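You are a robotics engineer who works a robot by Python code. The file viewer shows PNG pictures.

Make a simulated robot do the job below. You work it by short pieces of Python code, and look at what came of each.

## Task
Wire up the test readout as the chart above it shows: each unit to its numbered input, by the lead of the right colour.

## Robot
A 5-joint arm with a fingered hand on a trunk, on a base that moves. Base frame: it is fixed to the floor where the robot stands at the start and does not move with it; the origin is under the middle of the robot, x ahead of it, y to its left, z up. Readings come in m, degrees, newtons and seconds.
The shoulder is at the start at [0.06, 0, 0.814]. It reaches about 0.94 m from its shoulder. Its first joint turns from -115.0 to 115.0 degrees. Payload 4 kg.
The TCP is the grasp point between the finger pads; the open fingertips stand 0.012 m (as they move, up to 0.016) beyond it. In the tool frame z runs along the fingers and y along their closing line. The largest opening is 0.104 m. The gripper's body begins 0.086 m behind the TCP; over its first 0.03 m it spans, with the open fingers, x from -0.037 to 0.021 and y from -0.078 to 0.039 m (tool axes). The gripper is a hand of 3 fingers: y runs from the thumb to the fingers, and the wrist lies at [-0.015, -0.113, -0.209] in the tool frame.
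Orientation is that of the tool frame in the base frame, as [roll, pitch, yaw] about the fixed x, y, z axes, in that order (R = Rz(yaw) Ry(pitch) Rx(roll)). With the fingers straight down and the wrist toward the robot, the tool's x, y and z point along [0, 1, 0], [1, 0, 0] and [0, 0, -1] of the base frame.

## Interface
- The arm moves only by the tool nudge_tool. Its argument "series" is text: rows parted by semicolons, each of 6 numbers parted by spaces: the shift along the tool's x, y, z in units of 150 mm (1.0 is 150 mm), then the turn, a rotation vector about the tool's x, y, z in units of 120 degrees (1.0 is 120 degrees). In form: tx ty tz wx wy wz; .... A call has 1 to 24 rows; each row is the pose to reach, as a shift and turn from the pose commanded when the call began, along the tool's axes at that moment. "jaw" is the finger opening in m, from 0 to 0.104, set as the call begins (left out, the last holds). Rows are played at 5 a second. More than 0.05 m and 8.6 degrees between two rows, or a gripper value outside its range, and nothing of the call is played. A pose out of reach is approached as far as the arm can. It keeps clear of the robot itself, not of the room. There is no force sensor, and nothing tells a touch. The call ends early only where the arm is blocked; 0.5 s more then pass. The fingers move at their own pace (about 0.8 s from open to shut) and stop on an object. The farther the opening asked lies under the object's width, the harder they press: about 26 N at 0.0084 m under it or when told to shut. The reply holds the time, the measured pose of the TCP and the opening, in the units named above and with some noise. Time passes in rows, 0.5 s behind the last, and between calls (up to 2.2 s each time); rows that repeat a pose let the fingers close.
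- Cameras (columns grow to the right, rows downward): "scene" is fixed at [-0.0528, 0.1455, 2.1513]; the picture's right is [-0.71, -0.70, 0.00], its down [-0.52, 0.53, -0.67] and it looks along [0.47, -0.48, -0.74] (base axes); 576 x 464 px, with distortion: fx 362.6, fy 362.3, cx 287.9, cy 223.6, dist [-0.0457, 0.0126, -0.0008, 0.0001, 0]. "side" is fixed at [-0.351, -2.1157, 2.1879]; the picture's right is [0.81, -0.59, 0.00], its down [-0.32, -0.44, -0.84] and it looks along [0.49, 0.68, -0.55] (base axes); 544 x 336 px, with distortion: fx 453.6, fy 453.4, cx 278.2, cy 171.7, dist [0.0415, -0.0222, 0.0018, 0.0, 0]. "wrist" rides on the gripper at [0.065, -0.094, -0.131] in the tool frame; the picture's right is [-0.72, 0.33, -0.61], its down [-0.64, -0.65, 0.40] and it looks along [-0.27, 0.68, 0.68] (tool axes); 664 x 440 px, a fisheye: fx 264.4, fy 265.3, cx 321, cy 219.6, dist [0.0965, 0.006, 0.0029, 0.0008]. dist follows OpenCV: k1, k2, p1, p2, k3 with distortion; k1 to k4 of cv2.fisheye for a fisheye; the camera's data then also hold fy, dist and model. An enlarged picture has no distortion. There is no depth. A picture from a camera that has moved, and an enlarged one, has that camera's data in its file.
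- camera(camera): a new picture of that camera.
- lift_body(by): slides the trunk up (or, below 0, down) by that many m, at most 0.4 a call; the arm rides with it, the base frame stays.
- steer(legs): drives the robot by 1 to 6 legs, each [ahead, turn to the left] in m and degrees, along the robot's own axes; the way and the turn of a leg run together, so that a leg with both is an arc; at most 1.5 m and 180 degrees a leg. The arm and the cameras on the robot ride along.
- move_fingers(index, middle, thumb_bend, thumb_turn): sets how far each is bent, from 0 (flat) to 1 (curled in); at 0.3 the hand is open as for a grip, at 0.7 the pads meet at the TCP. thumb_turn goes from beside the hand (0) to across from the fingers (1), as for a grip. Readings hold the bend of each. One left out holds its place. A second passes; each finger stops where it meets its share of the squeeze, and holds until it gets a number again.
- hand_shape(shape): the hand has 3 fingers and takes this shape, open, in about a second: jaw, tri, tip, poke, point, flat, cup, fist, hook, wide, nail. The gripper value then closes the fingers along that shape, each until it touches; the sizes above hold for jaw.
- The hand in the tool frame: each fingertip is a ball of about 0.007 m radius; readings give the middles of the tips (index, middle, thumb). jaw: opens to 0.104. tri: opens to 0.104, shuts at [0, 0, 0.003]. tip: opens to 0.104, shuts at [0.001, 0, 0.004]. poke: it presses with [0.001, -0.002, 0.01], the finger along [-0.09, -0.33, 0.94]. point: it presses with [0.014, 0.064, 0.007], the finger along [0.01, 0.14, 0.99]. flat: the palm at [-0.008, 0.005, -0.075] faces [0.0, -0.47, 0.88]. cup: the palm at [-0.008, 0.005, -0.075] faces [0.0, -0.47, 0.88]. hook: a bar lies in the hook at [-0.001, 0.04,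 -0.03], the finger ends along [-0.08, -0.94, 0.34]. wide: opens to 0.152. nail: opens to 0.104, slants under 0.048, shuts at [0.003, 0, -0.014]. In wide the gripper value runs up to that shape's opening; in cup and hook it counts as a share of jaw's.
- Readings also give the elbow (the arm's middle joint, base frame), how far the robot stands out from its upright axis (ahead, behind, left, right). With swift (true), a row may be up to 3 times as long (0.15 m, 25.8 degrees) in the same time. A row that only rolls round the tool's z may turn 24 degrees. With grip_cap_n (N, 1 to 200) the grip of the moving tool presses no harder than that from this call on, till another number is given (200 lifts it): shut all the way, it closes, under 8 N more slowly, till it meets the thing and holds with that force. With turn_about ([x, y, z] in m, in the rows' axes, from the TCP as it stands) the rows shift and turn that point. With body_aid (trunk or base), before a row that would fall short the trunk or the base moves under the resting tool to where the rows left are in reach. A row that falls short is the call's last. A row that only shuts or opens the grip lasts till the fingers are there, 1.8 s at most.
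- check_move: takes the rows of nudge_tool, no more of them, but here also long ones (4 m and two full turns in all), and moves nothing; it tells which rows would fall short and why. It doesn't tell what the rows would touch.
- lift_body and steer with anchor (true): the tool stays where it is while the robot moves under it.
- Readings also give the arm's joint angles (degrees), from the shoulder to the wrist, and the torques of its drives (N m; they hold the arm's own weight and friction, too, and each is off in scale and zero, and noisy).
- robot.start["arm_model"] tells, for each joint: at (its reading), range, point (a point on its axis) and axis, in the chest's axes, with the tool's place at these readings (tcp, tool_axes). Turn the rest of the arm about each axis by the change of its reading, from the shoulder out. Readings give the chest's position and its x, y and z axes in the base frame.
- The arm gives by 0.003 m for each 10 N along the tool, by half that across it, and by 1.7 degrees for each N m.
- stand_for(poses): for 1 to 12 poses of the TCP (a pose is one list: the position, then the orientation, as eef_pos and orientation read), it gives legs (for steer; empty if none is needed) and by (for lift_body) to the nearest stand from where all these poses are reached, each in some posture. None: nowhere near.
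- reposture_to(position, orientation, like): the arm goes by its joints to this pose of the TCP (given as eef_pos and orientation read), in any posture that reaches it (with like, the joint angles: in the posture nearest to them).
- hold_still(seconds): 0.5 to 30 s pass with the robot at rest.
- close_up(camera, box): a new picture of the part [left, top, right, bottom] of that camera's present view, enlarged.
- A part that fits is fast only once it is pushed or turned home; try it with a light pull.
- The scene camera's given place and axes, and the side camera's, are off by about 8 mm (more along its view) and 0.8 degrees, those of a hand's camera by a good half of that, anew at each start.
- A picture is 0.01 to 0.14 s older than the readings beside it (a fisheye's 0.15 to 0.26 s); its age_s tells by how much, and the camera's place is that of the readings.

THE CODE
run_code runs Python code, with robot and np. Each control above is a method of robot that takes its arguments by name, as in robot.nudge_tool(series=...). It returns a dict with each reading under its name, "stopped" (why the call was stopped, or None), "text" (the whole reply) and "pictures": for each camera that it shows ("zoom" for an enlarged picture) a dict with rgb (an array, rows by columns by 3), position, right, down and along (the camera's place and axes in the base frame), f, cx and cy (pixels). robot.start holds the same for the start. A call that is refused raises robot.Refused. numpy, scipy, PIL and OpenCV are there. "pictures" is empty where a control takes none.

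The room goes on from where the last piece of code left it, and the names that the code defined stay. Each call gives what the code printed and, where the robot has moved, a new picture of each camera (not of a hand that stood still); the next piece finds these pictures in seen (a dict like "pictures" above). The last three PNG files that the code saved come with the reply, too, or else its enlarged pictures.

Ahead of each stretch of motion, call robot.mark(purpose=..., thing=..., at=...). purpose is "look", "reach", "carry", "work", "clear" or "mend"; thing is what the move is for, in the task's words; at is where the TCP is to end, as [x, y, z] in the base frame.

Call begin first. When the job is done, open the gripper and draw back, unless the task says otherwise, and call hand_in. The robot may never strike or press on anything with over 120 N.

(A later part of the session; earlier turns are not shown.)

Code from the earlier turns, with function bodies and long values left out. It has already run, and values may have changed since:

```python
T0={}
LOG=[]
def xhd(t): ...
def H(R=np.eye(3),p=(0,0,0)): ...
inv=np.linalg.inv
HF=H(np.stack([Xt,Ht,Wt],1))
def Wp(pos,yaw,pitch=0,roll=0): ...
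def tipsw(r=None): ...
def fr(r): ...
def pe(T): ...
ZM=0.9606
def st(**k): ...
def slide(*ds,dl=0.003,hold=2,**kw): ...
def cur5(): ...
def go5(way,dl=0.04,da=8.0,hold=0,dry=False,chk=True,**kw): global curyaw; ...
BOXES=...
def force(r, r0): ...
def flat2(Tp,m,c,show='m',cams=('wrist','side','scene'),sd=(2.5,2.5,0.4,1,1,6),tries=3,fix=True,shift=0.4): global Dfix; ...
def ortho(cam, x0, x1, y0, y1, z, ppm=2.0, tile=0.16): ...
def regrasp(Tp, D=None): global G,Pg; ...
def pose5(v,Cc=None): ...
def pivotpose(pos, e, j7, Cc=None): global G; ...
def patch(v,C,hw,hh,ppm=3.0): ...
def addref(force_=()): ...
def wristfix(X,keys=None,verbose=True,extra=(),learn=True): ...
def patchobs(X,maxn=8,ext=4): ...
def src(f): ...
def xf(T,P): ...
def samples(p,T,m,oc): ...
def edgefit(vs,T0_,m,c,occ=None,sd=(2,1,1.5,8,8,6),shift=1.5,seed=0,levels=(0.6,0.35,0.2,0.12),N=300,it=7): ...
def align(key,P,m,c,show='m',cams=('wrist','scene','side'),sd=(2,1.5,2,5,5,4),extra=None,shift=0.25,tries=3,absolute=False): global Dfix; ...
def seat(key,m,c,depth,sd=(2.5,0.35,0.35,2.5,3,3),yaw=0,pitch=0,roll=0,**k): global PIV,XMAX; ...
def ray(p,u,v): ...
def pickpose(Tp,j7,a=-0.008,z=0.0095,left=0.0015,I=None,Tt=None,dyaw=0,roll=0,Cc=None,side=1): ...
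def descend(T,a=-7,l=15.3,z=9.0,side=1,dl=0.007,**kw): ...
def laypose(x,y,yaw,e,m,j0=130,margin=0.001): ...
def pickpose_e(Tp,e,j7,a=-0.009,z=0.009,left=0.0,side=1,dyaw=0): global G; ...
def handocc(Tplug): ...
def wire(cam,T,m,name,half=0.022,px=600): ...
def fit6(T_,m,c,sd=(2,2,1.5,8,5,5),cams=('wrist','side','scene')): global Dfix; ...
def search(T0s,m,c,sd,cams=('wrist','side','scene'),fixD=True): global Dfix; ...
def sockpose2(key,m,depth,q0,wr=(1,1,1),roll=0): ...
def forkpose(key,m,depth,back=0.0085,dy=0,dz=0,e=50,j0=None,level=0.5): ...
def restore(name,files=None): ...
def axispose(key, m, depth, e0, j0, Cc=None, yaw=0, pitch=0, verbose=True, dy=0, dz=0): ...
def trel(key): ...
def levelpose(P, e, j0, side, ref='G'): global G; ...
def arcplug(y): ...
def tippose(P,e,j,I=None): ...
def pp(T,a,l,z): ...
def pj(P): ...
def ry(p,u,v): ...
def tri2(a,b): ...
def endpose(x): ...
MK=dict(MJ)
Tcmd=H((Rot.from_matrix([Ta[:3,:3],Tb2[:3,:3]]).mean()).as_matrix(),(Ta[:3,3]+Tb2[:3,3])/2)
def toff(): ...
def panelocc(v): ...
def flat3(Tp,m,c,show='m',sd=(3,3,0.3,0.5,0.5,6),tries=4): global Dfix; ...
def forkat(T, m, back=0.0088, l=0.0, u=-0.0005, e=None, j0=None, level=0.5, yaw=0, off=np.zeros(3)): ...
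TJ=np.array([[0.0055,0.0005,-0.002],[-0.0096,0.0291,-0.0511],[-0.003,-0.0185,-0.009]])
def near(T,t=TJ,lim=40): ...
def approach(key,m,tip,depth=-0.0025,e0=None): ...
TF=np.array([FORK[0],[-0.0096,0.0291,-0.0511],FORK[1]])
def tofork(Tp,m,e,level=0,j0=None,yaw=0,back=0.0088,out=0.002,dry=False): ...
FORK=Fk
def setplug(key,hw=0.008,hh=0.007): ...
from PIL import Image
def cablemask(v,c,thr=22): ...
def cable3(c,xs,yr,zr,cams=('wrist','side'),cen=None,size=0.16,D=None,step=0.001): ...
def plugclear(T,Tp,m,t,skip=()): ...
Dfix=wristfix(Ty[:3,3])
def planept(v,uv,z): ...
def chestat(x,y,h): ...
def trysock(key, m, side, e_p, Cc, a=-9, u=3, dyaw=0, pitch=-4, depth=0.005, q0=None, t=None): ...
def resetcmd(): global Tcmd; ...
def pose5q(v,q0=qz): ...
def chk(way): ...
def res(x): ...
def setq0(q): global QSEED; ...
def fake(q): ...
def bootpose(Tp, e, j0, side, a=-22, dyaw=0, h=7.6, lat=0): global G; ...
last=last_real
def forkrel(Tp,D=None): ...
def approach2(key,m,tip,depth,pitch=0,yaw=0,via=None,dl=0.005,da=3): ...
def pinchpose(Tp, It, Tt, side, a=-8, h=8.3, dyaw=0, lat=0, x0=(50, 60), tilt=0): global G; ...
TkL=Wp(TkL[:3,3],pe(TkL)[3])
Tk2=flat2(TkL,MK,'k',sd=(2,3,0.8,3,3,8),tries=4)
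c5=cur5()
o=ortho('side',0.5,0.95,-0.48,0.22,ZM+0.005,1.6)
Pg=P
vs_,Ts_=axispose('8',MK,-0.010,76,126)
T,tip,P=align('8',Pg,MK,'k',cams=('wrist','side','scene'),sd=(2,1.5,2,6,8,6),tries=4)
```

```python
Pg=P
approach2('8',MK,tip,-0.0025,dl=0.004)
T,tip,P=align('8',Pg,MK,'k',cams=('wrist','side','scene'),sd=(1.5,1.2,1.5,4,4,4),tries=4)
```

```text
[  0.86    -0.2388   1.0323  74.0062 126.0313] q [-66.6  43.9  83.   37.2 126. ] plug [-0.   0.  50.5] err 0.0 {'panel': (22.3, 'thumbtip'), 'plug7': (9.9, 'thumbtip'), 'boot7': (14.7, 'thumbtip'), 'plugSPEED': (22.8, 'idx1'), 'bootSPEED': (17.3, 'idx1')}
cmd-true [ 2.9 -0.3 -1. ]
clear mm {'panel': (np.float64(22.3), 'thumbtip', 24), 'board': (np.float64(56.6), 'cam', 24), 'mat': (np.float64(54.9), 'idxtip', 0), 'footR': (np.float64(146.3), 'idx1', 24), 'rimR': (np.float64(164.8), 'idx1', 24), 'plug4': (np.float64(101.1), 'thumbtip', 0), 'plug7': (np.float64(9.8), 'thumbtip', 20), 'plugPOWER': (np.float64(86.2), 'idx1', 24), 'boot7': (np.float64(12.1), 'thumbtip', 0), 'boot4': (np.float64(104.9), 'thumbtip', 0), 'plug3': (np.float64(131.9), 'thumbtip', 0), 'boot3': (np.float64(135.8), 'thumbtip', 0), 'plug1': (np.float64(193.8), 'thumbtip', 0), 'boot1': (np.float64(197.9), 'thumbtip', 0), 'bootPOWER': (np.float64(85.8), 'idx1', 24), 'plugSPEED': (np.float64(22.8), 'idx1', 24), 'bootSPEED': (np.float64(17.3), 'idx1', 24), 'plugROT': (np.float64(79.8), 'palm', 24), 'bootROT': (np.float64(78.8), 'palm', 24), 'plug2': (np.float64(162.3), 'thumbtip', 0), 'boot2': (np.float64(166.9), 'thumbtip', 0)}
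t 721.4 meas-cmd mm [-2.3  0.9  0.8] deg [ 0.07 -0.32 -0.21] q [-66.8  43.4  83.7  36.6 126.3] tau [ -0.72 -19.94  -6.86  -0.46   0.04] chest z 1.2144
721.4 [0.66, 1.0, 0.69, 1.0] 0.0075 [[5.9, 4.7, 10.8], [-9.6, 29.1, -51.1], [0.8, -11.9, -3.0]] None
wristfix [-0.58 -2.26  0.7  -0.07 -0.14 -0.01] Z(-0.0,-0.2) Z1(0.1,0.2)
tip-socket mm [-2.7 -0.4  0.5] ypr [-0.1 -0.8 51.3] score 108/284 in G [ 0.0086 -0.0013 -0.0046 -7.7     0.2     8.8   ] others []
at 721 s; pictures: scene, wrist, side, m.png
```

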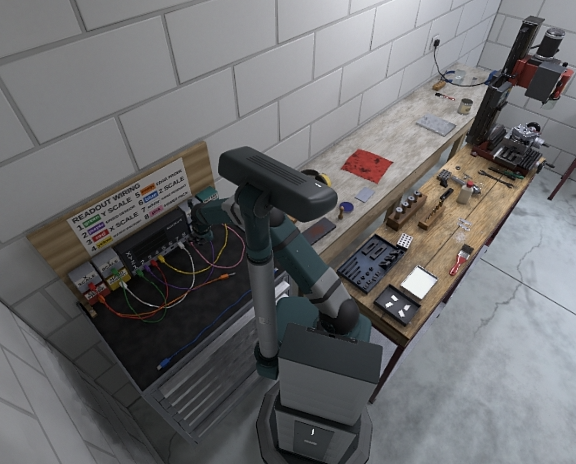

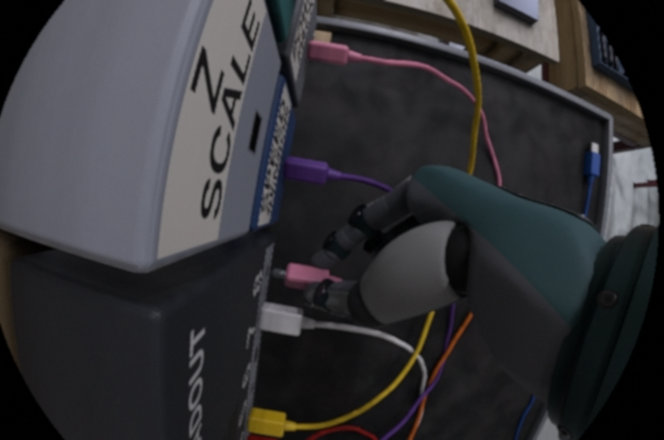

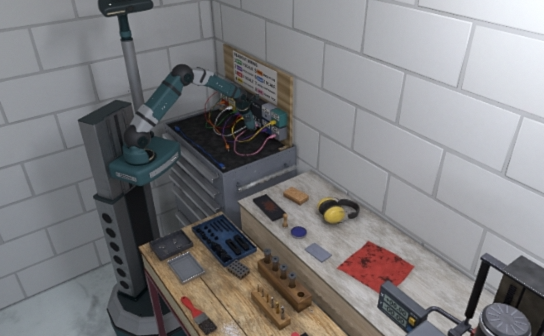

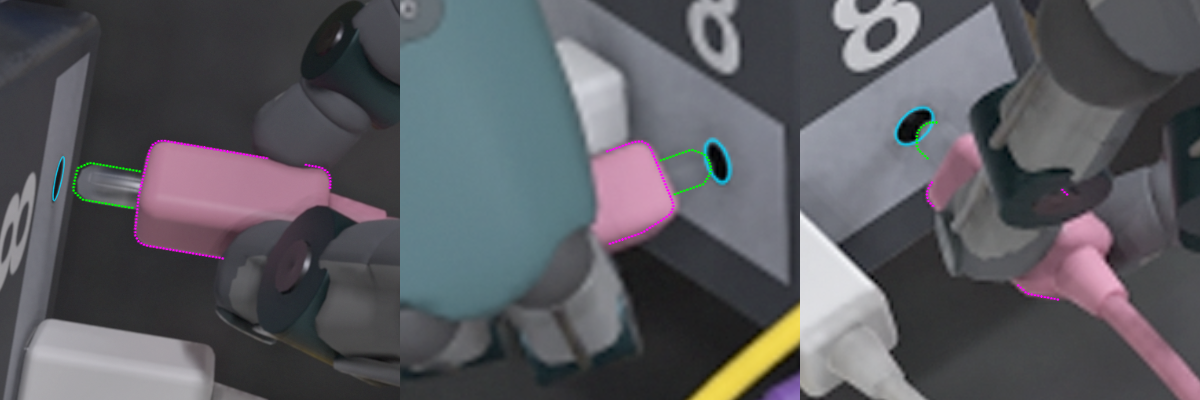

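```python
Pg=P; rfree=last
robot.mark(purpose='work',thing='pink plug into input 8',at=[float(x) for x in Tcmd[:3,3]+[0.018,0,0]])
slide([0.003,0.0003,-0.0003],[0.0075,0,0],dl=0.0025,hold=1); fr(last); print('F',force(last,rfree))
T,tip,P=seat('8',MK,'k',0.005,roll=50,cams=('wrist','side','scene'),sd=(2.5,0.5,0.5,3,3,5))
```

```text
t 722.7 meas-cmd mm [-4.2  0.4 -0.2] deg [ 0.02 -0.05 -0.05] q [-66.7  45.   80.9  38.1 126.2] tau [ -1.1  -21.17  -9.67  -1.95   0.17] chest z 1.2131
722.7 [0.65, 1.0, 0.69, 1.0] 0.0075 [[5.8, 6.6, 11.1], [-9.6, 29.1, -51.1], [0.4, -9.7, -3.1]] None
F [-6.7 -1.3 -0.1]
no panel features seen
tip-socket mm [4.6 1.4 0.3] ypr [ 1.3 -2.1 49.8] score 66/254 in G [ 0.0068 -0.0007 -0.003  -5.5    -0.3     7.3   ] others []
 tips in plug frame [[-6.9, -13.6, 5.2], [-46.1, 20.4, 49.0], [-6.2, 8.6, 2.4]] (np.float64(17.4), 'thumbtip', 0)
at 723 s; pictures: scene, wrist, side, m.png
```

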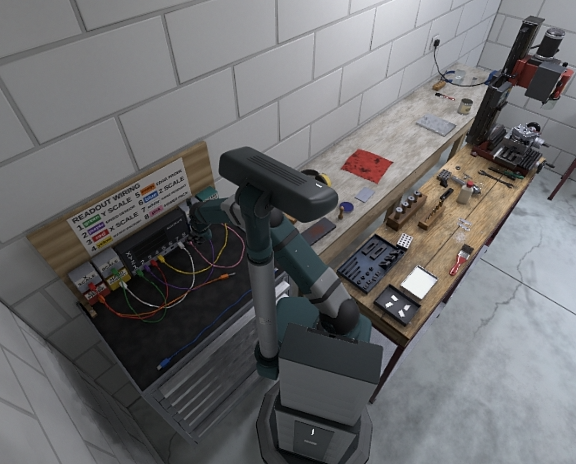

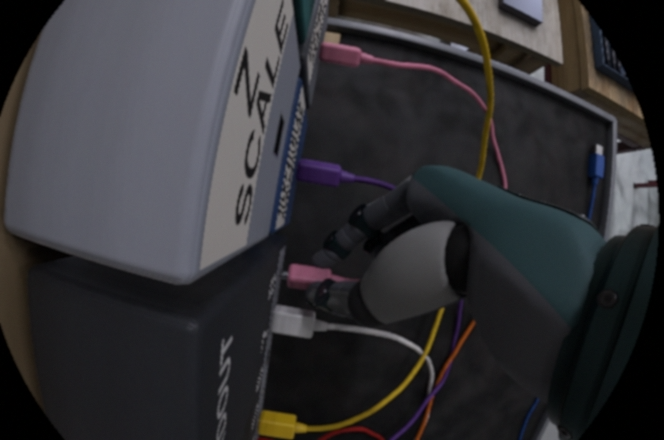

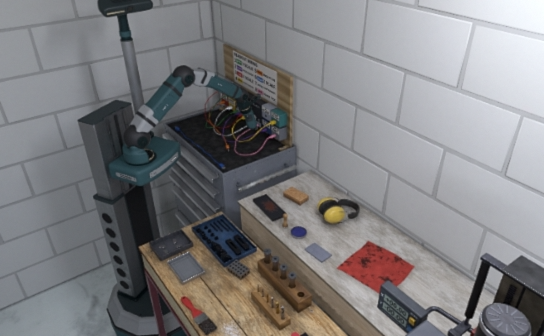

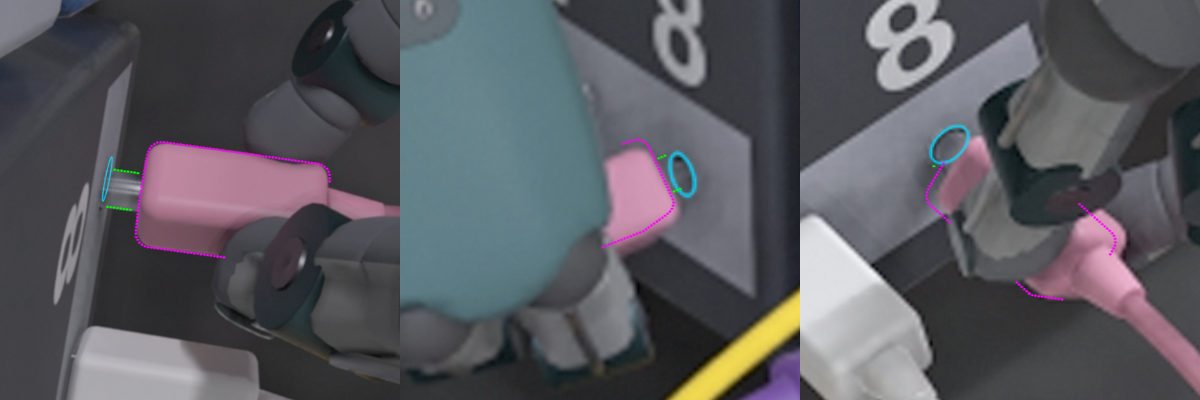

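```python
robot.mark(purpose="work",thing="pink lead into input 8",at=list(np.round(Tcmd[:3,3]+[0.012,0,0],4)))
slide([0.006,0,0],dl=0.002,hold=1); fr(last); print('F',force(last,rfree))
T,tip,P_=seat('8',MK,'k',0.008,roll=50,cams=('wrist','side','scene'))
```

```text
t 723.6 meas-cmd mm [-7.1  0.1  1.6] deg [-0.01  0.09 -0.08] q [-66.6  45.8  79.3  39.1 126.1] tau [ -0.09 -22.15 -12.18  -3.16   0.27] chest z 1.2143
723.6 [0.65, 1.0, 0.69, 1.0] 0.0074 [[5.9, 8.0, 11.7], [-9.6, 29.1, -51.1], [-2.4, -7.5, -1.8]] None
F [-12.1  -0.6  -0.7]
no panel features seen
tip-socket mm [6.4 0.5 0.2] ypr [ 3.6 -5.2 50.6] score 63/184 in G [ 0.0052 -0.0038 -0.0044 -1.7    -1.2     8.3   ] others []
 tips in plug frame [[-6.8, -10.9, 6.7], [-42.8, 27.6, 49.6], [-7.2, 10.7, 2.0]] (np.float64(15.5), 'idxtip', 0)
at 724 s; pictures: scene, wrist, side, m.png
```

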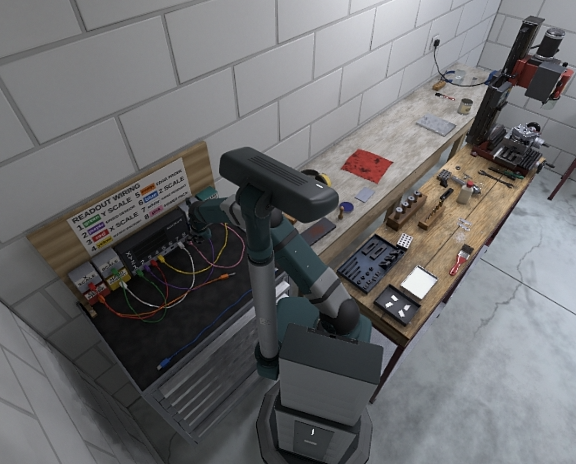

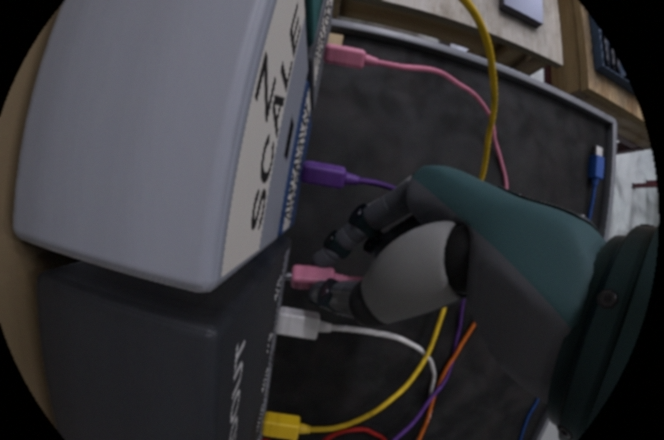

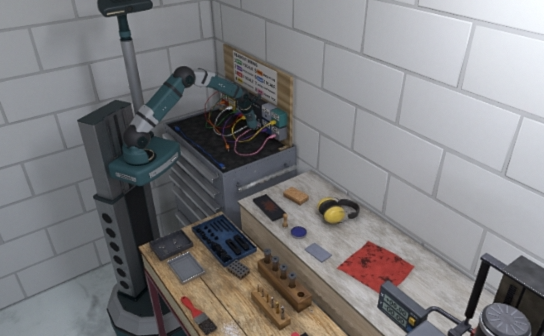

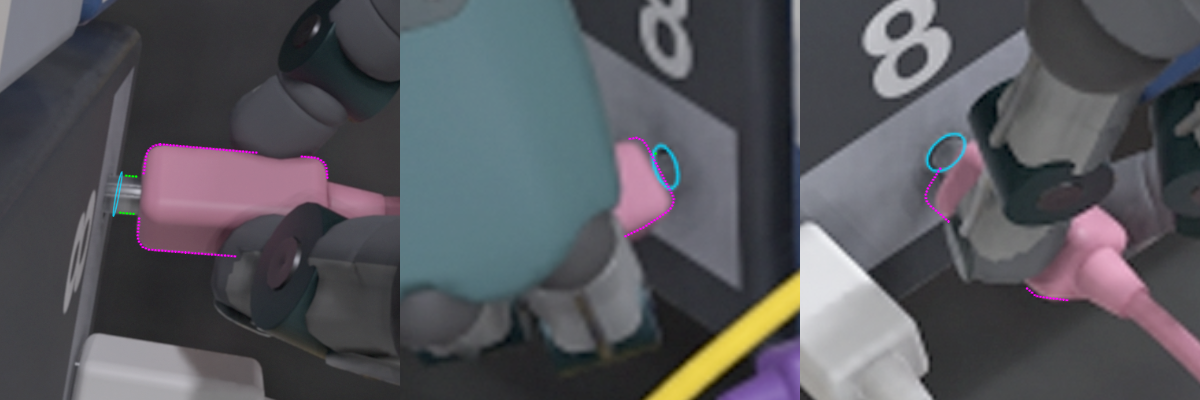

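```python
slide([0.0005,0.001,0.0016],[0.003,0,0],dl=0.002,hold=1); fr(last); print('F',force(last,rfree))
T,tip,P_=seat('8',MK,'k',0.009,roll=50,cams=('wrist','side','scene'))
```

```text
t 724.5 meas-cmd mm [-6.5  0.5  0.2] deg [ 0.1   0.26 -0.18] q [-66.6  46.2  78.3  39.9 126.2] tau [ -0.28 -22.65 -12.66  -3.54   0.24] chest z 1.2143
724.5 [0.64, 1.0, 0.69, 1.0] 0.0075 [[5.9, 8.0, 11.7], [-9.6, 29.1, -51.1], [-2.5, -6.9, -2.6]] None
F [-13.6  -1.2  -0.8]
no panel features seen
tip-socket mm [7.  1.3 0.2] ypr [ 3.9 -1.3 49.9] score 50/198 in G [ 0.0017 -0.0028 -0.0028 -3.9     1.9     7.4   ] others []
 tips in plug frame [[-3.0, -12.2, 4.9], [-42.7, 24.0, 46.6], [-4.8, 9.7, 1.2]] (np.float64(11.5), 'idxtip', 0)
at 725 s; pictures: scene, wrist, side, m.png
```

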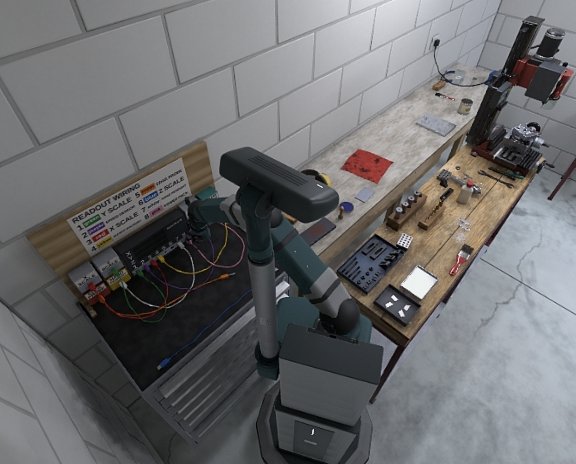

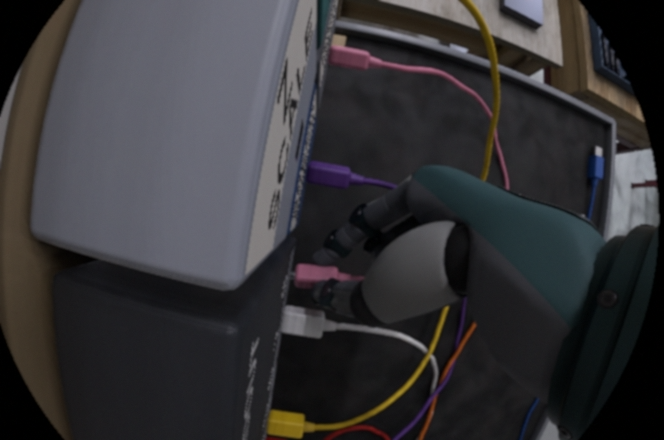

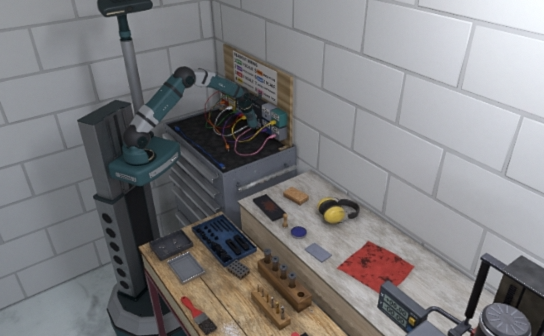

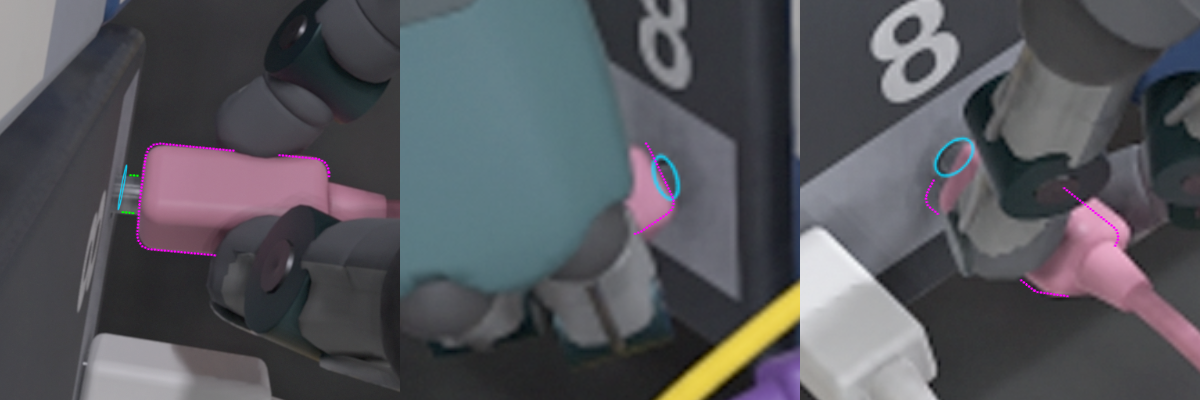

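```python
print('TF',np.round(TF*1000,1).tolist(),'FORK',np.round(FORK*1000,1).tolist(),'TJ',np.round(TJ*1000,1).tolist())
import collections
tb={};ib={}
for r in LOG:
    r_=r.get('r',r)
    if 'bend' in r_ and r_.get('shape')=='fingers' and r_['bend'][3]>0.95:
        t=xhd(r_['fingertips'])*1000
        tb.setdefault(round(r_['bend'][2],2),[]).append(t[2]); ib.setdefault(round(r_['bend'][0],2),[]).append(t[0])
for k in sorted(tb): print('thumb',k,len(tb[k]),np.round(np.median(tb[k],0),1))
for k in sorted(ib): print('index',k,len(ib[k]),np.round(np.median(ib[k],0),1))
print(LOG[-1].keys()); print(cur5(), toff()); trel('8')
print({k:v for k,v in BOXES.items()})
```

```text
TF [[4.5, 0.4, -3.0], [-9.6, 29.1, -51.1], [-0.6, -13.6, -6.0]] FORK [[4.5, 0.4, -3.0], [-0.6, -13.6, -6.0]] TJ [[5.5, 0.5, -2.0], [-9.6, 29.1, -51.1], [-3.0, -18.5, -9.0]]
thumb 0.33 1 [ -8.2 -47.4 -34.2]
thumb 0.34 5 [ -8.3 -44.2 -31.6]
thumb 0.35 2 [  0.3 -41.3 -27.7]
thumb 0.36 1 [  9.8 -36.9 -24.9]
thumb 0.37 3 [ -0.1 -43.4 -28.8]
thumb 0.39 3 [  9.8 -36.9 -24.9]
thumb 0.42 5 [ -0.3 -41.2 -27.7]
thumb 0.43 4 [ -3.1 -36.7 -25. ]
thumb 0.44 3 [ -2.7 -37.  -23.6]
thumb 0.45 2 [ -4.6 -36.8 -24.4]
thumb 0.46 3 [ -2.5 -38.3 -24.8]
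thumb 0.47 1 [ -3.1 -36.2 -23.4]
thumb 0.48 1 [ -5.4 -33.9 -21.5]
thumb 0.49 3 [ -2.4 -33.1 -21.3]
thumb 0.5 3 [ -2.7 -33.6 -22.1]
thumb 0.51 18 [ -3.8 -32.1 -20.6]
thumb 0.52 18 [ -2.7 -33.1 -21.3]
thumb 0.53 6 [ -0.9 -30.  -19.1]
thumb 0.54 10 [ -0.3 -30.9 -19.7]
thumb 0.55 23 [ -0.3 -28.  -17.2]
thumb 0.56 5 [ -1.7 -30.  -16.5]
thumb 0.57 15 [ -1.6 -25.3 -14.5]
thumb 0.58 49 [ -1.9 -25.9 -14.8]
thumb 0.59 5 [ -1.9 -22.4 -11.6]
thumb 0.6 1 [ -0.9 -29.2 -15.9]
thumb 0.61 3 [  0.1 -21.2 -10.9]
thumb 0.62 11 [ -1.8 -16.9  -8.4]
thumb 0.63 2 [ -0.7 -15.   -7.8]
thumb 0.64 5 [  0.6 -14.7  -7.1]
thumb 0.65 5 [ -0.2 -16.   -7.2]
thumb 0.66 28 [ -0.  -17.5  -7.9]
thumb 0.67 23 [ -1.2 -17.8  -8.9]
thumb 0.68 42 [ -2.1 -20.7  -9.8]
thumb 0.69 25 [ -1.3 -15.7  -6.4]
thumb 0.7 23 [ -0.6 -15.5  -5.8]
index 0.64 1 [ 5.9  8.  11.7]
index 0.65 2 [ 5.8  7.3 11.4]
index 0.66 3 [ 5.9  4.7 10.8]
index 0.68 2 [5.8 5.5 9.3]
index 0.69 6 [6.1 3.6 8.1]
index 0.7 9 [6.  3.4 7.5]
index 0.71 13 [6.2 2.9 4.3]
index 0.72 15 [6.5 2.  2.5]
index 0.73 58 [ 4.   1.4 -0.3]
index 0.74 48 [ 6.2  0.7 -2.6]
index 0.75 123 [ 5.  -0.7 -5.1]
index 0.76 47 [ 4.8 -1.1 -8. ]
index 0.77 16 [  5.2  -1.5 -10.9]
index 0.78 5 [  5.   -2.2 -13.1]
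index 0.79 2 [  5.   -2.7 -15.9]
index 0.8 1 [  4.1  -4.1 -18.2]
index 0.81 1 [  5.1  -4.3 -21.2]
index 0.87 1 [  4.8   3.  -34.2]
index 0.91 1 [  4.1  11.8 -42.3]
index 0.96 1 [  4.5  20.2 -47.4]
index 1.0 2 [  6.   29.8 -49.5]
dict_keys(['stopped', 'time_s', 'eef_pos', 'orientation', 'finger_gap', 'shape', 'bend', 'fingertips', 'joint angles', 'joint torques', 'elbow', "joints allow a turn about the tool's z of", 'trunk travel left (down, up)', 'robot x, y, heading', 'stands out', 'chest position', 'chest axes', 'Tcmd'])
[  0.88    -0.2375   1.0336  74.1099 125.9606] [-0.0066  0.0005  0.0002]
tips rel. socket [[-18.9, -12.1, -6.6], [-59.1, -23.4, 47.0], [-22.2, 4.7, 7.7]]
{'panel': ([0.892, -0.435, 1.0075], [0.96, 0.18, 1.162]), 'board': ([0.938, -0.47, 0.9], [1.0, 0.22, 1.37]), 'mat': ([0.5, -0.5, 0.5], [1.0, 0.25, 0.9606]), 'footR': ([0.872, -0.452, 0.9], [0.95, -0.428, 0.9866]), 'rimR': ([0.5, -0.468, 0.5], [1.0, -0.455, 0.9766]), 'plug4': ([0.864, np.float64(-0.12058410154531415), np.float64(1.0231875619859678)], [0.9, np.float64(-0.10458410154531417), np.float64(1.0371875619859676)]), 'plug7': ([0.864, np.float64(-0.213766908816015), np.float64(1.023245994227187)], [0.9, np.float64(-0.197766908816015), np.float64(1.0372459942271868)]), 'plugPOWER': ([0.864, np.float64(-0.39762727988986846), np.float64(1.0233311588865577)], [0.9, np.float64(-0.38162727988986844), np.float64(1.0373311588865575)]), 'boot7': ([0.853, np.float64(-0.209266908816015), np.float64(1.0267459942271868)], [0.865, np.float64(-0.202266908816015), np.float64(1.033745994227187)]), 'boot4': ([0.853, np.float64(-0.11608410154531416), np.float64(1.0266875619859677)], [0.865, np.float64(-0.10908410154531416), np.float64(1.0336875619859678)]), 'plug3': ([0.864, np.float64(-0.08965800442074429), np.float64(1.0231292272182464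)], [0.9, np.float64(-0.0736580044207443), np.float64(1.0371292272182462)]), 'boot3': ([0.853, np.float64(-0.0851580044207443), np.float64(1.0266292272182462)], [0.865, np.float64(-0.07815800442074429), np.float64(1.0336292272182463)]), 'plug1': ([0.864, np.float64(-0.027512790068670034), np.float64(1.023153539296819)], [0.9, np.float64(-0.011512790068670033), np.float64(1.0371535392968187)]), 'boot1': ([0.853, np.float64(-0.023012790068670033), np.float64(1.0266535392968188)], [0.865, np.float64(-0.016012790068670034), np.float64(1.033653539296819)]), 'bootPOWER': ([0.853, np.float64(-0.39312727988986845), np.float64(1.0268311588865575)], [0.865, np.float64(-0.38612727988986845), np.float64(1.0338311588865576)]), 'plugSPEED': ([0.864, np.float64(-0.31377617849536854), np.float64(1.0222188979286702)], [0.9, np.float64(-0.2977761784953685), np.float64(1.0382188979286702)]), 'bootSPEED': ([0.853, np.float64(-0.30927617849536854), np.float64(1.02671889792867)], [0.865, np.float64(-0.30227617849536853), np.float64(1.0337188979286702)]), 'plugROT': ([0.864, np.float64(-0.3977498312593775), np.float64(1.1031543416293013)], [0.9, np.float64(-0.3817498312593775), np.float64(1.117154341629301)]), 'bootROT': ([0.853, np.float64(-0.3932498312593775), np.float64(1.106654341629301)], [0.865, np.float64(-0.3862498312593775), np.float64(1.1136543416293012)]), 'plug2': ([0.864, np.float64(-0.059082077866347955), np.float64(1.021629607054514)], [0.9, np.float64(-0.042082077866347954), np.float64(1.038629607054514)]), 'boot2': ([0.853, np.float64(-0.05408207786634796), np.float64(1.026629607054514)], [0.865, np.float64(-0.04708207786634795), np.float64(1.0336296070545141)])}
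at 725 s; pictures: none, as the robot has not moved
```

```python
Tp=Wp(T0['8']+[0.0065-0.02385,0,0],1,0,50)
print(pe(Tp))
Topen=np.array([[0.0059,0.0055,0.009],[-0.0096,0.0291,-0.0511],[-0.001,-0.025,-0.0145]])
for e in [58,62,66,70,74]:
    for yaw in [0]:
        print('e',e,'yaw',yaw)
        vf=forkat(Tp,MK,back=0.0088,u=0,e=e,j0=126,level=0,yaw=yaw,off=np.zeros(3))
        print('  world tips rel socket',np.round((xf(pose5(vf)@HF,FORK)-T0['8'])*1000,1).tolist())
        print('  closed pushed',near(H(p=[0.006,0,0])@pose5(vf),TF,15),'open',near(pose5(vf),Topen,15))
```

```text
[ 0.8751 -0.2368  1.0303  1.      0.     50.    ]
e 58 yaw 0
fork tips in plug frame [[-22.7, -6.3, 4.3], [-22.6, 6.3, -4.3]] j7 122
  world tips rel socket [[-39.9, -7.7, -2.1], [-40.1, 6.9, 2.1]]
  closed pushed {'plug7': (9.1, 'thumbtip'), 'boot7': (12.6, 'thumbtip')} open {'plug7': (6.7, 'thumbtip'), 'boot7': (6.0, 'thumbtip')}
e 62 yaw 0
fork tips in plug frame [[-22.9, -6.3, 4.3], [-22.4, 6.3, -4.3]] j7 122
  world tips rel socket [[-40.1, -7.7, -2.1], [-39.9, 6.9, 2.1]]
  closed pushed {'plug7': (9.0, 'thumbtip'), 'boot7': (12.6, 'thumbtip')} open {'plug7': (5.9, 'thumbtip'), 'boot7': (5.9, 'thumbtip')}
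e 66 yaw 0
fork tips in plug frame [[-22.8, -6.2, 4.4], [-22.5, 6.2, -4.4]] j7 120
  world tips rel socket [[-40.0, -7.8, -1.9], [-40.0, 7.0, 1.9]]
  closed pushed {'plug7': (9.0, 'thumbtip'), 'boot7': (12.6, 'thumbtip'), 'bootSPEED': (14.2, 'idx1')} open {'plug7': (5.4, 'thumbtip'), 'boot7': (5.4, 'thumbtip')}
e 70 yaw 0
fork tips in plug frame [[-22.7, -6.1, 4.5], [-22.6, 6.1, -4.5]] j7 118
  world tips rel socket [[-39.9, -7.8, -1.8], [-40.1, 7.0, 1.8]]
  closed pushed {'plug7': (9.0, 'thumbtip'), 'boot7': (12.5, 'thumbtip'), 'bootSPEED': (12.4, 'idx1')} open {'plug7': (4.9, 'thumbtip'), 'boot7': (5.0, 'thumbtip')}
e 74 yaw 0
fork tips in plug frame [[-22.8, -6.1, 4.6], [-22.5, 6.1, -4.6]] j7 118
  world tips rel socket [[-40.0, -7.8, -1.7], [-40.0, 7.0, 1.7]]
  closed pushed {'plug7': (9.0, 'thumbtip'), 'boot7': (12.5, 'thumbtip'), 'bootSPEED': (12.3, 'idx1')} open {'plug7': (4.2, 'thumbtip'), 'boot7': (4.8, 'thumbtip')}
at 725 s; pictures: none, as the robot has not moved
```

```python
IB={0.60:[5.9,12.0,15.5],0.62:[5.9,10,13.8],0.64:[5.9,8,11.7],0.68:[5.8,4.8,7.5],0.70:[6,3.2,4.5],0.72:[6,1.8,1.5],0.74:[5.5,0.7,-2]}
off=np.array([-0.001,0.0005,0.0])
vf=forkat(Tp,MK,back=0.0088,u=0.001,e=64,j0=122,level=0,yaw=0,off=off)
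c5=cur5(); c5u=c5+[-0.006,0,0,0,0]
def wt(v,t): return np.round((xf(pose5(v)@HF,np.array(t)/1000)+off-T0['8'])*1000,1).tolist()
print('now',wt(c5u,[[5.9,8,11.7],[-2.5,-6.9,-2.6]]))
print('open',wt(c5u,[IB[0.60],[-1,-22,-12]]))
for s in [0.25,0.5,0.75,1]:
    v=c5u+(vf-c5u)*s; print(s,wt(v,[IB[0.60],[-1,-22,-12]]))
for k in IB: print(k,wt(vf,[IB[k]]))
print(vf,c5)
```

```text
fork tips in plug frame [[-22.7, -5.4, 5.0], [-22.6, 7.0, -3.8]] j7 120
now [[-19.3, -12.1, -6.8], [-22.8, 4.7, 7.5]]
open [[-20.2, -15.4, -11.1], [-16.6, 16.6, 19.3]]
0.25 [[-23.9, -16.1, -13.3], [-22.4, 16.0, 17.1]]
0.5 [[-27.7, -16.8, -15.5], [-28.2, 15.5, 14.8]]
0.75 [[-31.4, -17.5, -17.5], [-34.0, 15.0, 12.4]]
1 [[-35.1, -18.2, -19.5], [-39.8, 14.5, 10.0]]
0.6 [[-35.1, -18.2, -19.5]]
0.62 [[-35.1, -16.4, -17.6]]
0.64 [[-35.3, -14.7, -15.3]]
0.68 [[-36.0, -11.9, -10.8]]
0.7 [[-36.5, -10.7, -7.7]]
0.72 [[-37.3, -9.5, -4.7]]
0.74 [[-38.8, -8.4, -1.5]]
[  0.8552  -0.2401   1.0246  64.     120.    ] [  0.88    -0.2375   1.0336  74.1099 125.9606]
at 725 s; pictures: none, as the robot has not moved
```

```python
robot.mark(purpose="work",thing="pink lead into input 8",at=list(np.round(pose5(vf)[:3,3]+[0.012,0,0],4)))
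slide([-0.0052,0,0],dl=0.003,hold=0); print('F',force(last,rfree))
st(index=0.60,thumb_bend=0.60)
T,tip,P_=seat('8',MK,'k',0.0065,roll=50,cams=('wrist','side','scene')); print(toff()); trel('8')
```

```text
t 725.2 meas-cmd mm [-2.5  1.2  0.2] deg [-0.07  0.01 -0.18] q [-66.7  45.6  79.3  39.1 126.3] tau [ -1.05 -21.85  -9.52  -1.93   0.11] chest z 1.2142
F [-6.1 -1.3 -0.9]
726.1 [0.6, 1.0, 0.59, 1.0] 0.0263 [[6.3, 13.1, 15.0], [-9.6, 29.1, -51.1], [-0.3, -18.5, -9.7]] None
    [ -0.38 -20.82  -6.91  -0.31   0.02]
no panel features seen
tip-socket mm [6.2 1.2 0.5] ypr [ 2.7 -0.  47.7] score 88/289 in G [ 0.0008 -0.0031 -0.0013 -6.1     2.3     5.1   ] others []
 tips in plug frame [[-3.1, -18.2, 3.6], [-42.7, 20.8, 45.9], [1.7, 22.1, 0.2]] (np.float64(8.3), 'thumbtip', 0)
[-0.0012  0.0022  0.0002]
tips rel. socket [[-20.0, -14.9, -10.5], [-59.4, -21.9, 46.7], [-16.7, 14.9, 17.0]]
at 726 s; pictures: scene, wrist, side, m.png
```

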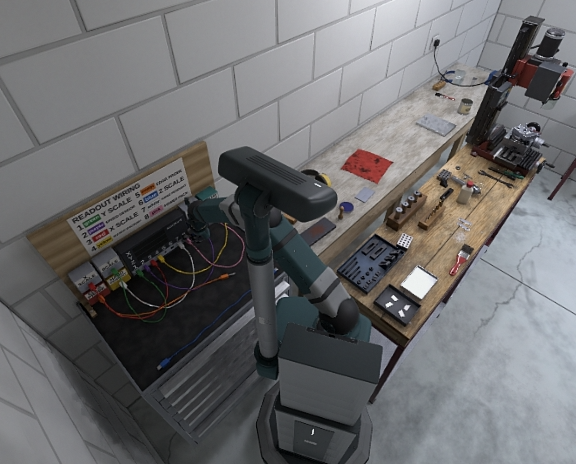

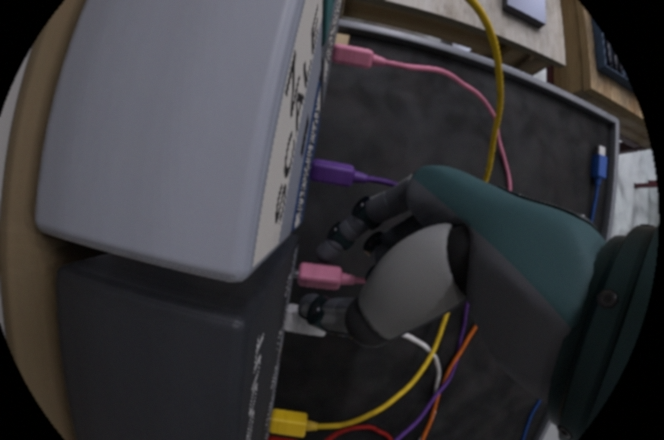

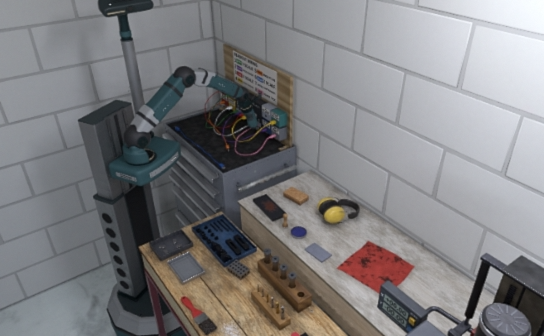

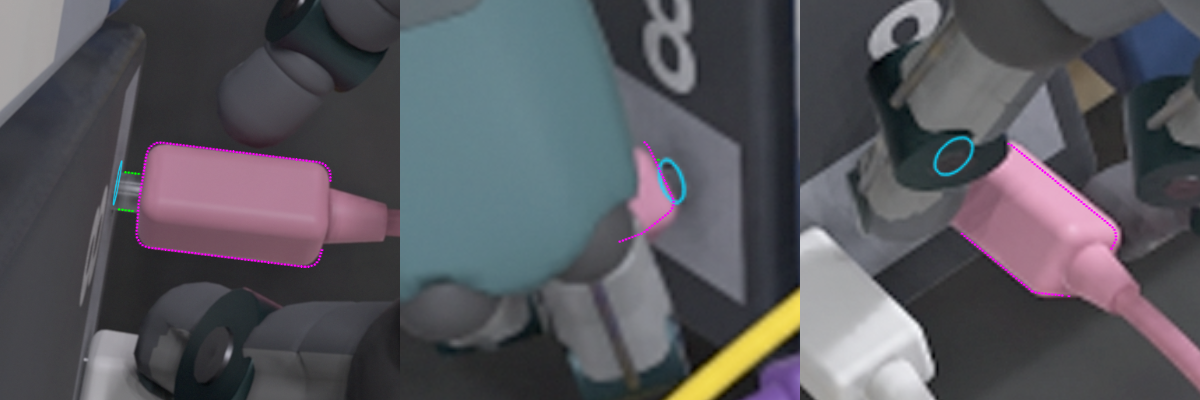

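```python
Tp=Wp(T0['8']+[0.0062-0.02385,0.0003,0],1.5,0,48)
off=np.array([-0.001,0.0012,0.0002])
vf=forkat(Tp,MK,back=0.0103,u=0.001,e=64,j0=122,level=0,yaw=0,off=off)
go5([vf],dl=0.007,da=4,chk=False,hold=0,grip_cap_n=18); st(index=0.76,thumb_bend=0.665)
T,tip,P_=seat('8',MK,'k',0.0062,roll=48,cams=('wrist','side','scene')); print(toff()); trel('8'); rfree=last
```

```text
fork tips in plug frame [[-24.3, -5.6, 4.9], [-24.0, 7.1, -3.5]] j7 120
clear mm {'panel': (np.float64(6.9), 'thumbtip', 0), 'board': (np.float64(41.8), 'cam', 0), 'mat': (np.float64(43.3), 'idxtip', 24), 'footR': (np.float64(138.1), 'idx1', 24), 'rimR': (np.float64(151.4), 'palm', 24), 'plug4': (np.float64(95.9), 'thumbtip', 0), 'plug7': (np.float64(4.7), 'thumbtip', 13), 'plugPOWER': (np.float64(80.4), 'idx1', 8), 'boot7': (np.float64(9.9), 'thumbtip', 21), 'boot4': (np.float64(101.3), 'thumbtip', 4), 'plug3': (np.float64(126.7), 'thumbtip', 0), 'boot3': (np.float64(132.0), 'thumbtip', 1), 'plug1': (np.float64(188.8), 'thumbtip', 0), 'boot1': (np.float64(193.8), 'thumbtip', 0), 'bootPOWER': (np.float64(80.0), 'idx1', 18), 'plugSPEED': (np.float64(11.5), 'idx1', 0), 'bootSPEED': (np.float64(9.0), 'idx1', 2), 'plugROT': (np.float64(73.3), 'palm', 0), 'bootROT': (np.float64(73.9), 'palm', 0), 'plug2': (np.float64(157.2), 'thumbtip', 0), 'boot2': (np.float64(162.9), 'thumbtip', 0)}
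t 727.6 meas-cmd mm [-1.2  1.5  1.8] deg [0.13 0.05 0.14] q [-66.3  40.5  94.4  19.1 120.2] tau [ -0.4  -18.41  -6.29  -0.62  -0.06] chest z 1.2151
728.9 [0.75, 1.0, 0.64, 1.0] 0.0009 [[6.3, -0.8, -6.9], [-9.6, 29.1, -51.1], [-1.6, -15.8, -7.6]] None
    [ -0.8  -19.17  -6.8   -0.54  -0.02]
wristfix [ 0.26  0.31  1.29 -0.05  0.08 -0.1 ] 6(-0.2,-0.3) 5(-0.2,-0.1) Z(0.1,-0.4) sr(0.1,0.6) d8(0.2,0.4) d7(0.1,-0.1) SPEED1(0.1,0.1) d6(0.1,0.1) SPEED0(0.0,-0.1) Z1(-0.1,0.0) POWER1(-0.1,0.1)
tip-socket mm [5.8 0.1 0.1] ypr [-1.7  1.6 47.7] score 140/356 in G [  0.0223  -0.0024  -0.0008 -20.8      4.3      5.9   ] others []
 tips in plug frame [[-23.3, -2.2, 9.5], [-67.0, 1.8, 43.7], [-24.8, 9.8, -2.3]] (np.float64(34.3), 'idxtip', 0)
[-0.0009  0.0017  0.0028]
tips rel. socket [[-41.4, -7.0, 6.1], [-85.1, -28.3, 33.3], [-42.4, 9.8, 7.1]]
at 729 s; pictures: scene, wrist, side, m.png
```

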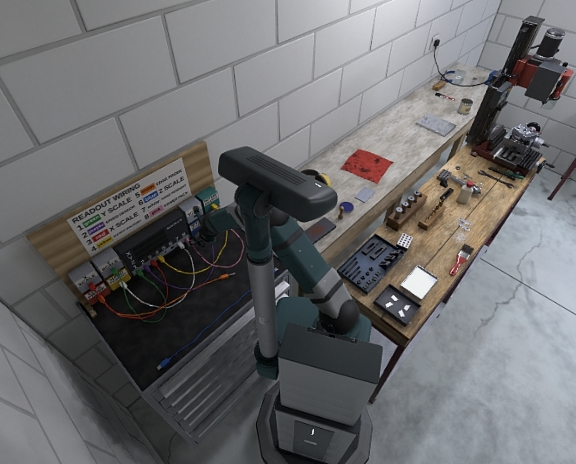

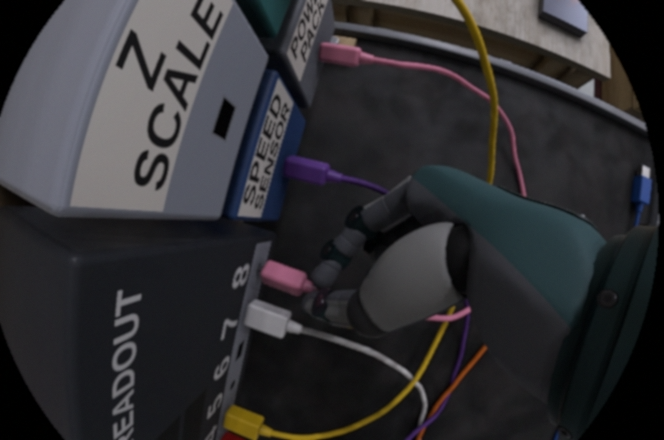

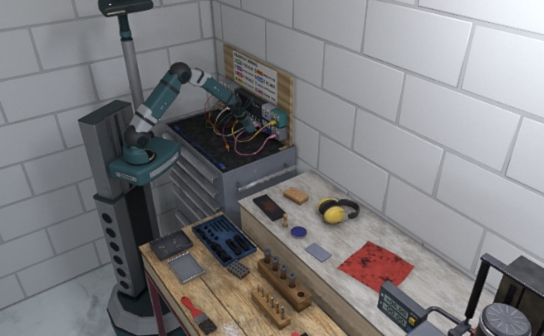

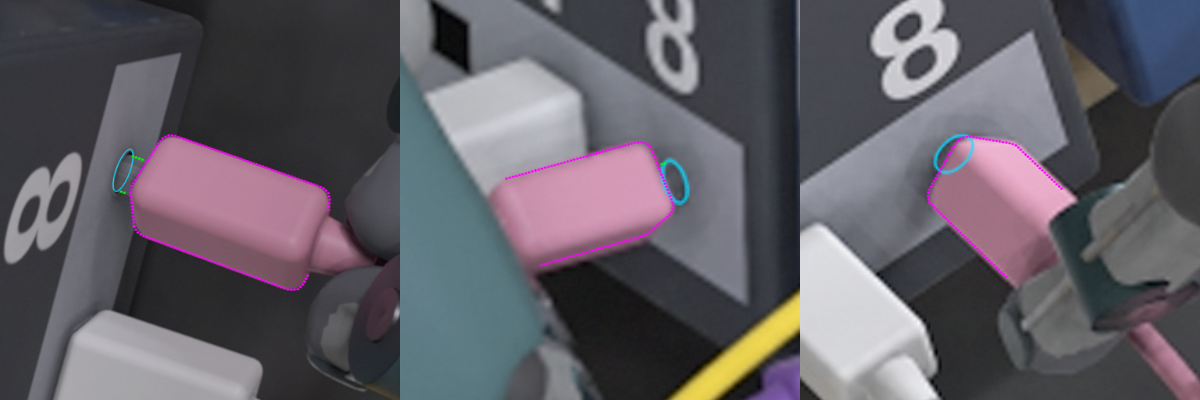

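```python
st(index=0.72,thumb_bend=0.61)
slide([0,-0.0008,-0.0052],dl=0.003,hold=0); st(index=0.75,thumb_bend=0.665)
T,tip,P_=seat('8',MK,'k',0.0058,roll=48,cams=('wrist','side','scene')); print(toff()); trel('8'); rfree=last
```

```text
730.2 [0.71, 1.0, 0.62, 1.0] 0.0088 [[5.1, 1.5, 3.5], [-9.6, 29.1, -51.1], [0.4, -17.6, -9.9]] None
    [ -0.58 -18.54  -6.86  -0.45   0.04]
t 731.1 meas-cmd mm [-2.4  2.5  1.6] deg [0.13 0.05 0.14] q [-66.3  41.   94.5  18.5 120.1] tau [ -0.23 -18.28  -6.59  -0.59   0.03] chest z 1.2151
732.1 [0.74, 1.0, 0.66, 1.0] 0.0008 [[8.0, -0.2, -2.7], [-9.6, 29.1, -51.1], [0.0, -12.7, -6.6]] None
    [ -0.04 -20.5   -7.38  -1.13   0.06]
wristfix [ 0.67  0.88  2.28 -0.06  0.05 -0.15] 6(-0.2,-0.2) 5(-0.1,-0.1) Z(0.1,-0.3) sr(0.1,0.6) d8(0.2,0.3) d7(0.1,-0.1) SPEED1(0.0,0.0) d6(0.1,0.1) SPEED0(-0.0,-0.1) Z1(-0.1,0.0) POWER1(-0.1,0.1)
tip-socket mm [5.5 0.1 0.3] ypr [ 1.3 -5.  48.6] score 153/389 in G [  0.0229  -0.0026   0.0027 -14.1      1.5      7.3   ] others []
 tips in plug frame [[-20.9, -3.0, 5.5], [-65.2, 10.3, 42.5], [-23.6, 9.3, -3.2]] (np.float64(32.3), 'idxtip', 0)
[-0.0015  0.0037  0.0029]
tips rel. socket [[-39.0, -7.0, -2.3], [-85.8, -27.0, 28.2], [-42.4, 7.6, 1.0]]
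at 732 s; pictures: scene, wrist, side, m.png
```

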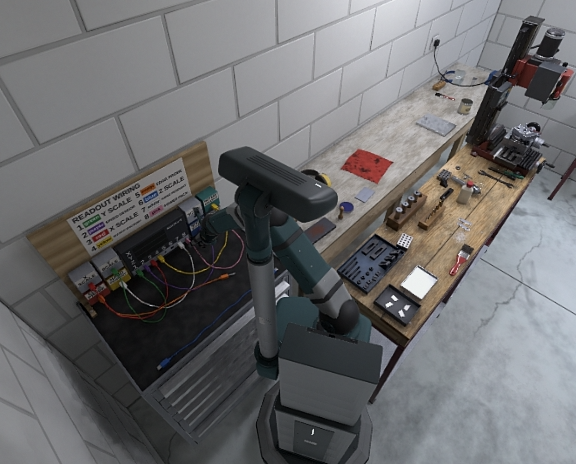

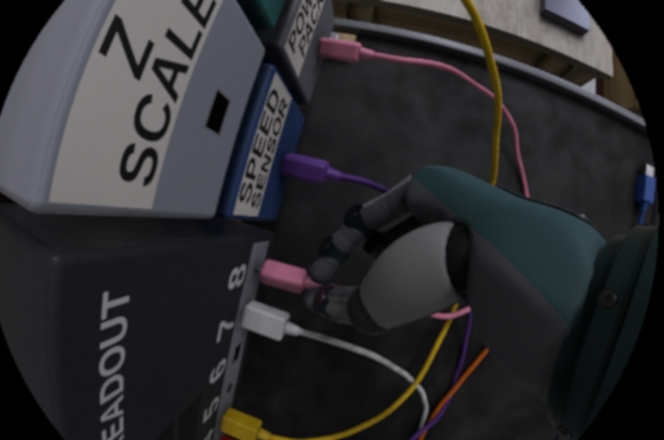

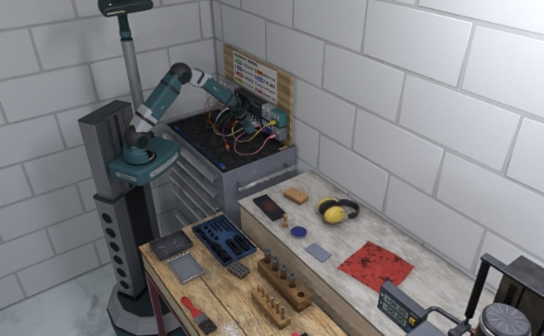

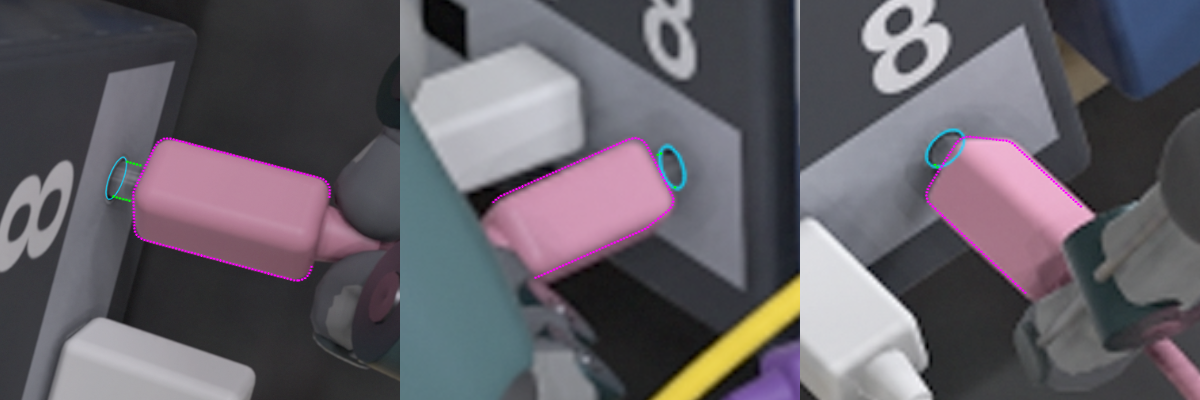

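```python
slide([0.002,0.0002,0.0018],[0.006,0,0.0006],dl=0.002,hold=1); fr(last); print('F',force(last,rfree))
T,tip,P_=seat('8',MK,'k',0.007,roll=48,cams=('wrist','side','scene')); trel('8')
```

```text
t 734.0 meas-cmd mm [-4.9  2.2  1.1] deg [0.  0.  0.2] q [-66.2  41.6  93.1  19.4 120. ] tau [  0.53 -19.52  -9.86  -2.09   0.22] chest z 1.2133
734.0 [0.74, 1.0, 0.66, 1.0] 0.0002 [[4.3, 0.6, -2.5], [-9.6, 29.1, -51.1], [-1.0, -12.8, -6.0]] None
F [-7.   0.1  2.6]
wristfix [-0.54 -0.94 -0.53 -0.12  0.03 -0.18] 6(-0.2,-0.2) Z(0.2,-0.2) d8(0.2,0.4) d7(0.1,-0.1) SPEED1(0.1,0.1) SPEED0(-0.0,-0.1) Z1(-0.2,0.1) POWER1(-0.1,0.1)
tip-socket mm [6.9 0.1 0.2] ypr [ 1.1 -4.5 50.3] score 138/344 in G [  0.0208  -0.0002   0.0015 -14.7      1.7      9.1   ] others []
 tips in plug frame [[-21.6, -5.2, 5.4], [-62.8, 9.3, 43.6], [-21.7, 7.0, -3.0]] (np.float64(30.0), 'thumbtip', 0)
tips rel. socket [[-38.2, -8.2, -3.9], [-81.6, -29.1, 28.3], [-38.9, 6.0, 0.1]]
at 734 s; pictures: scene, wrist, side, m.png
```

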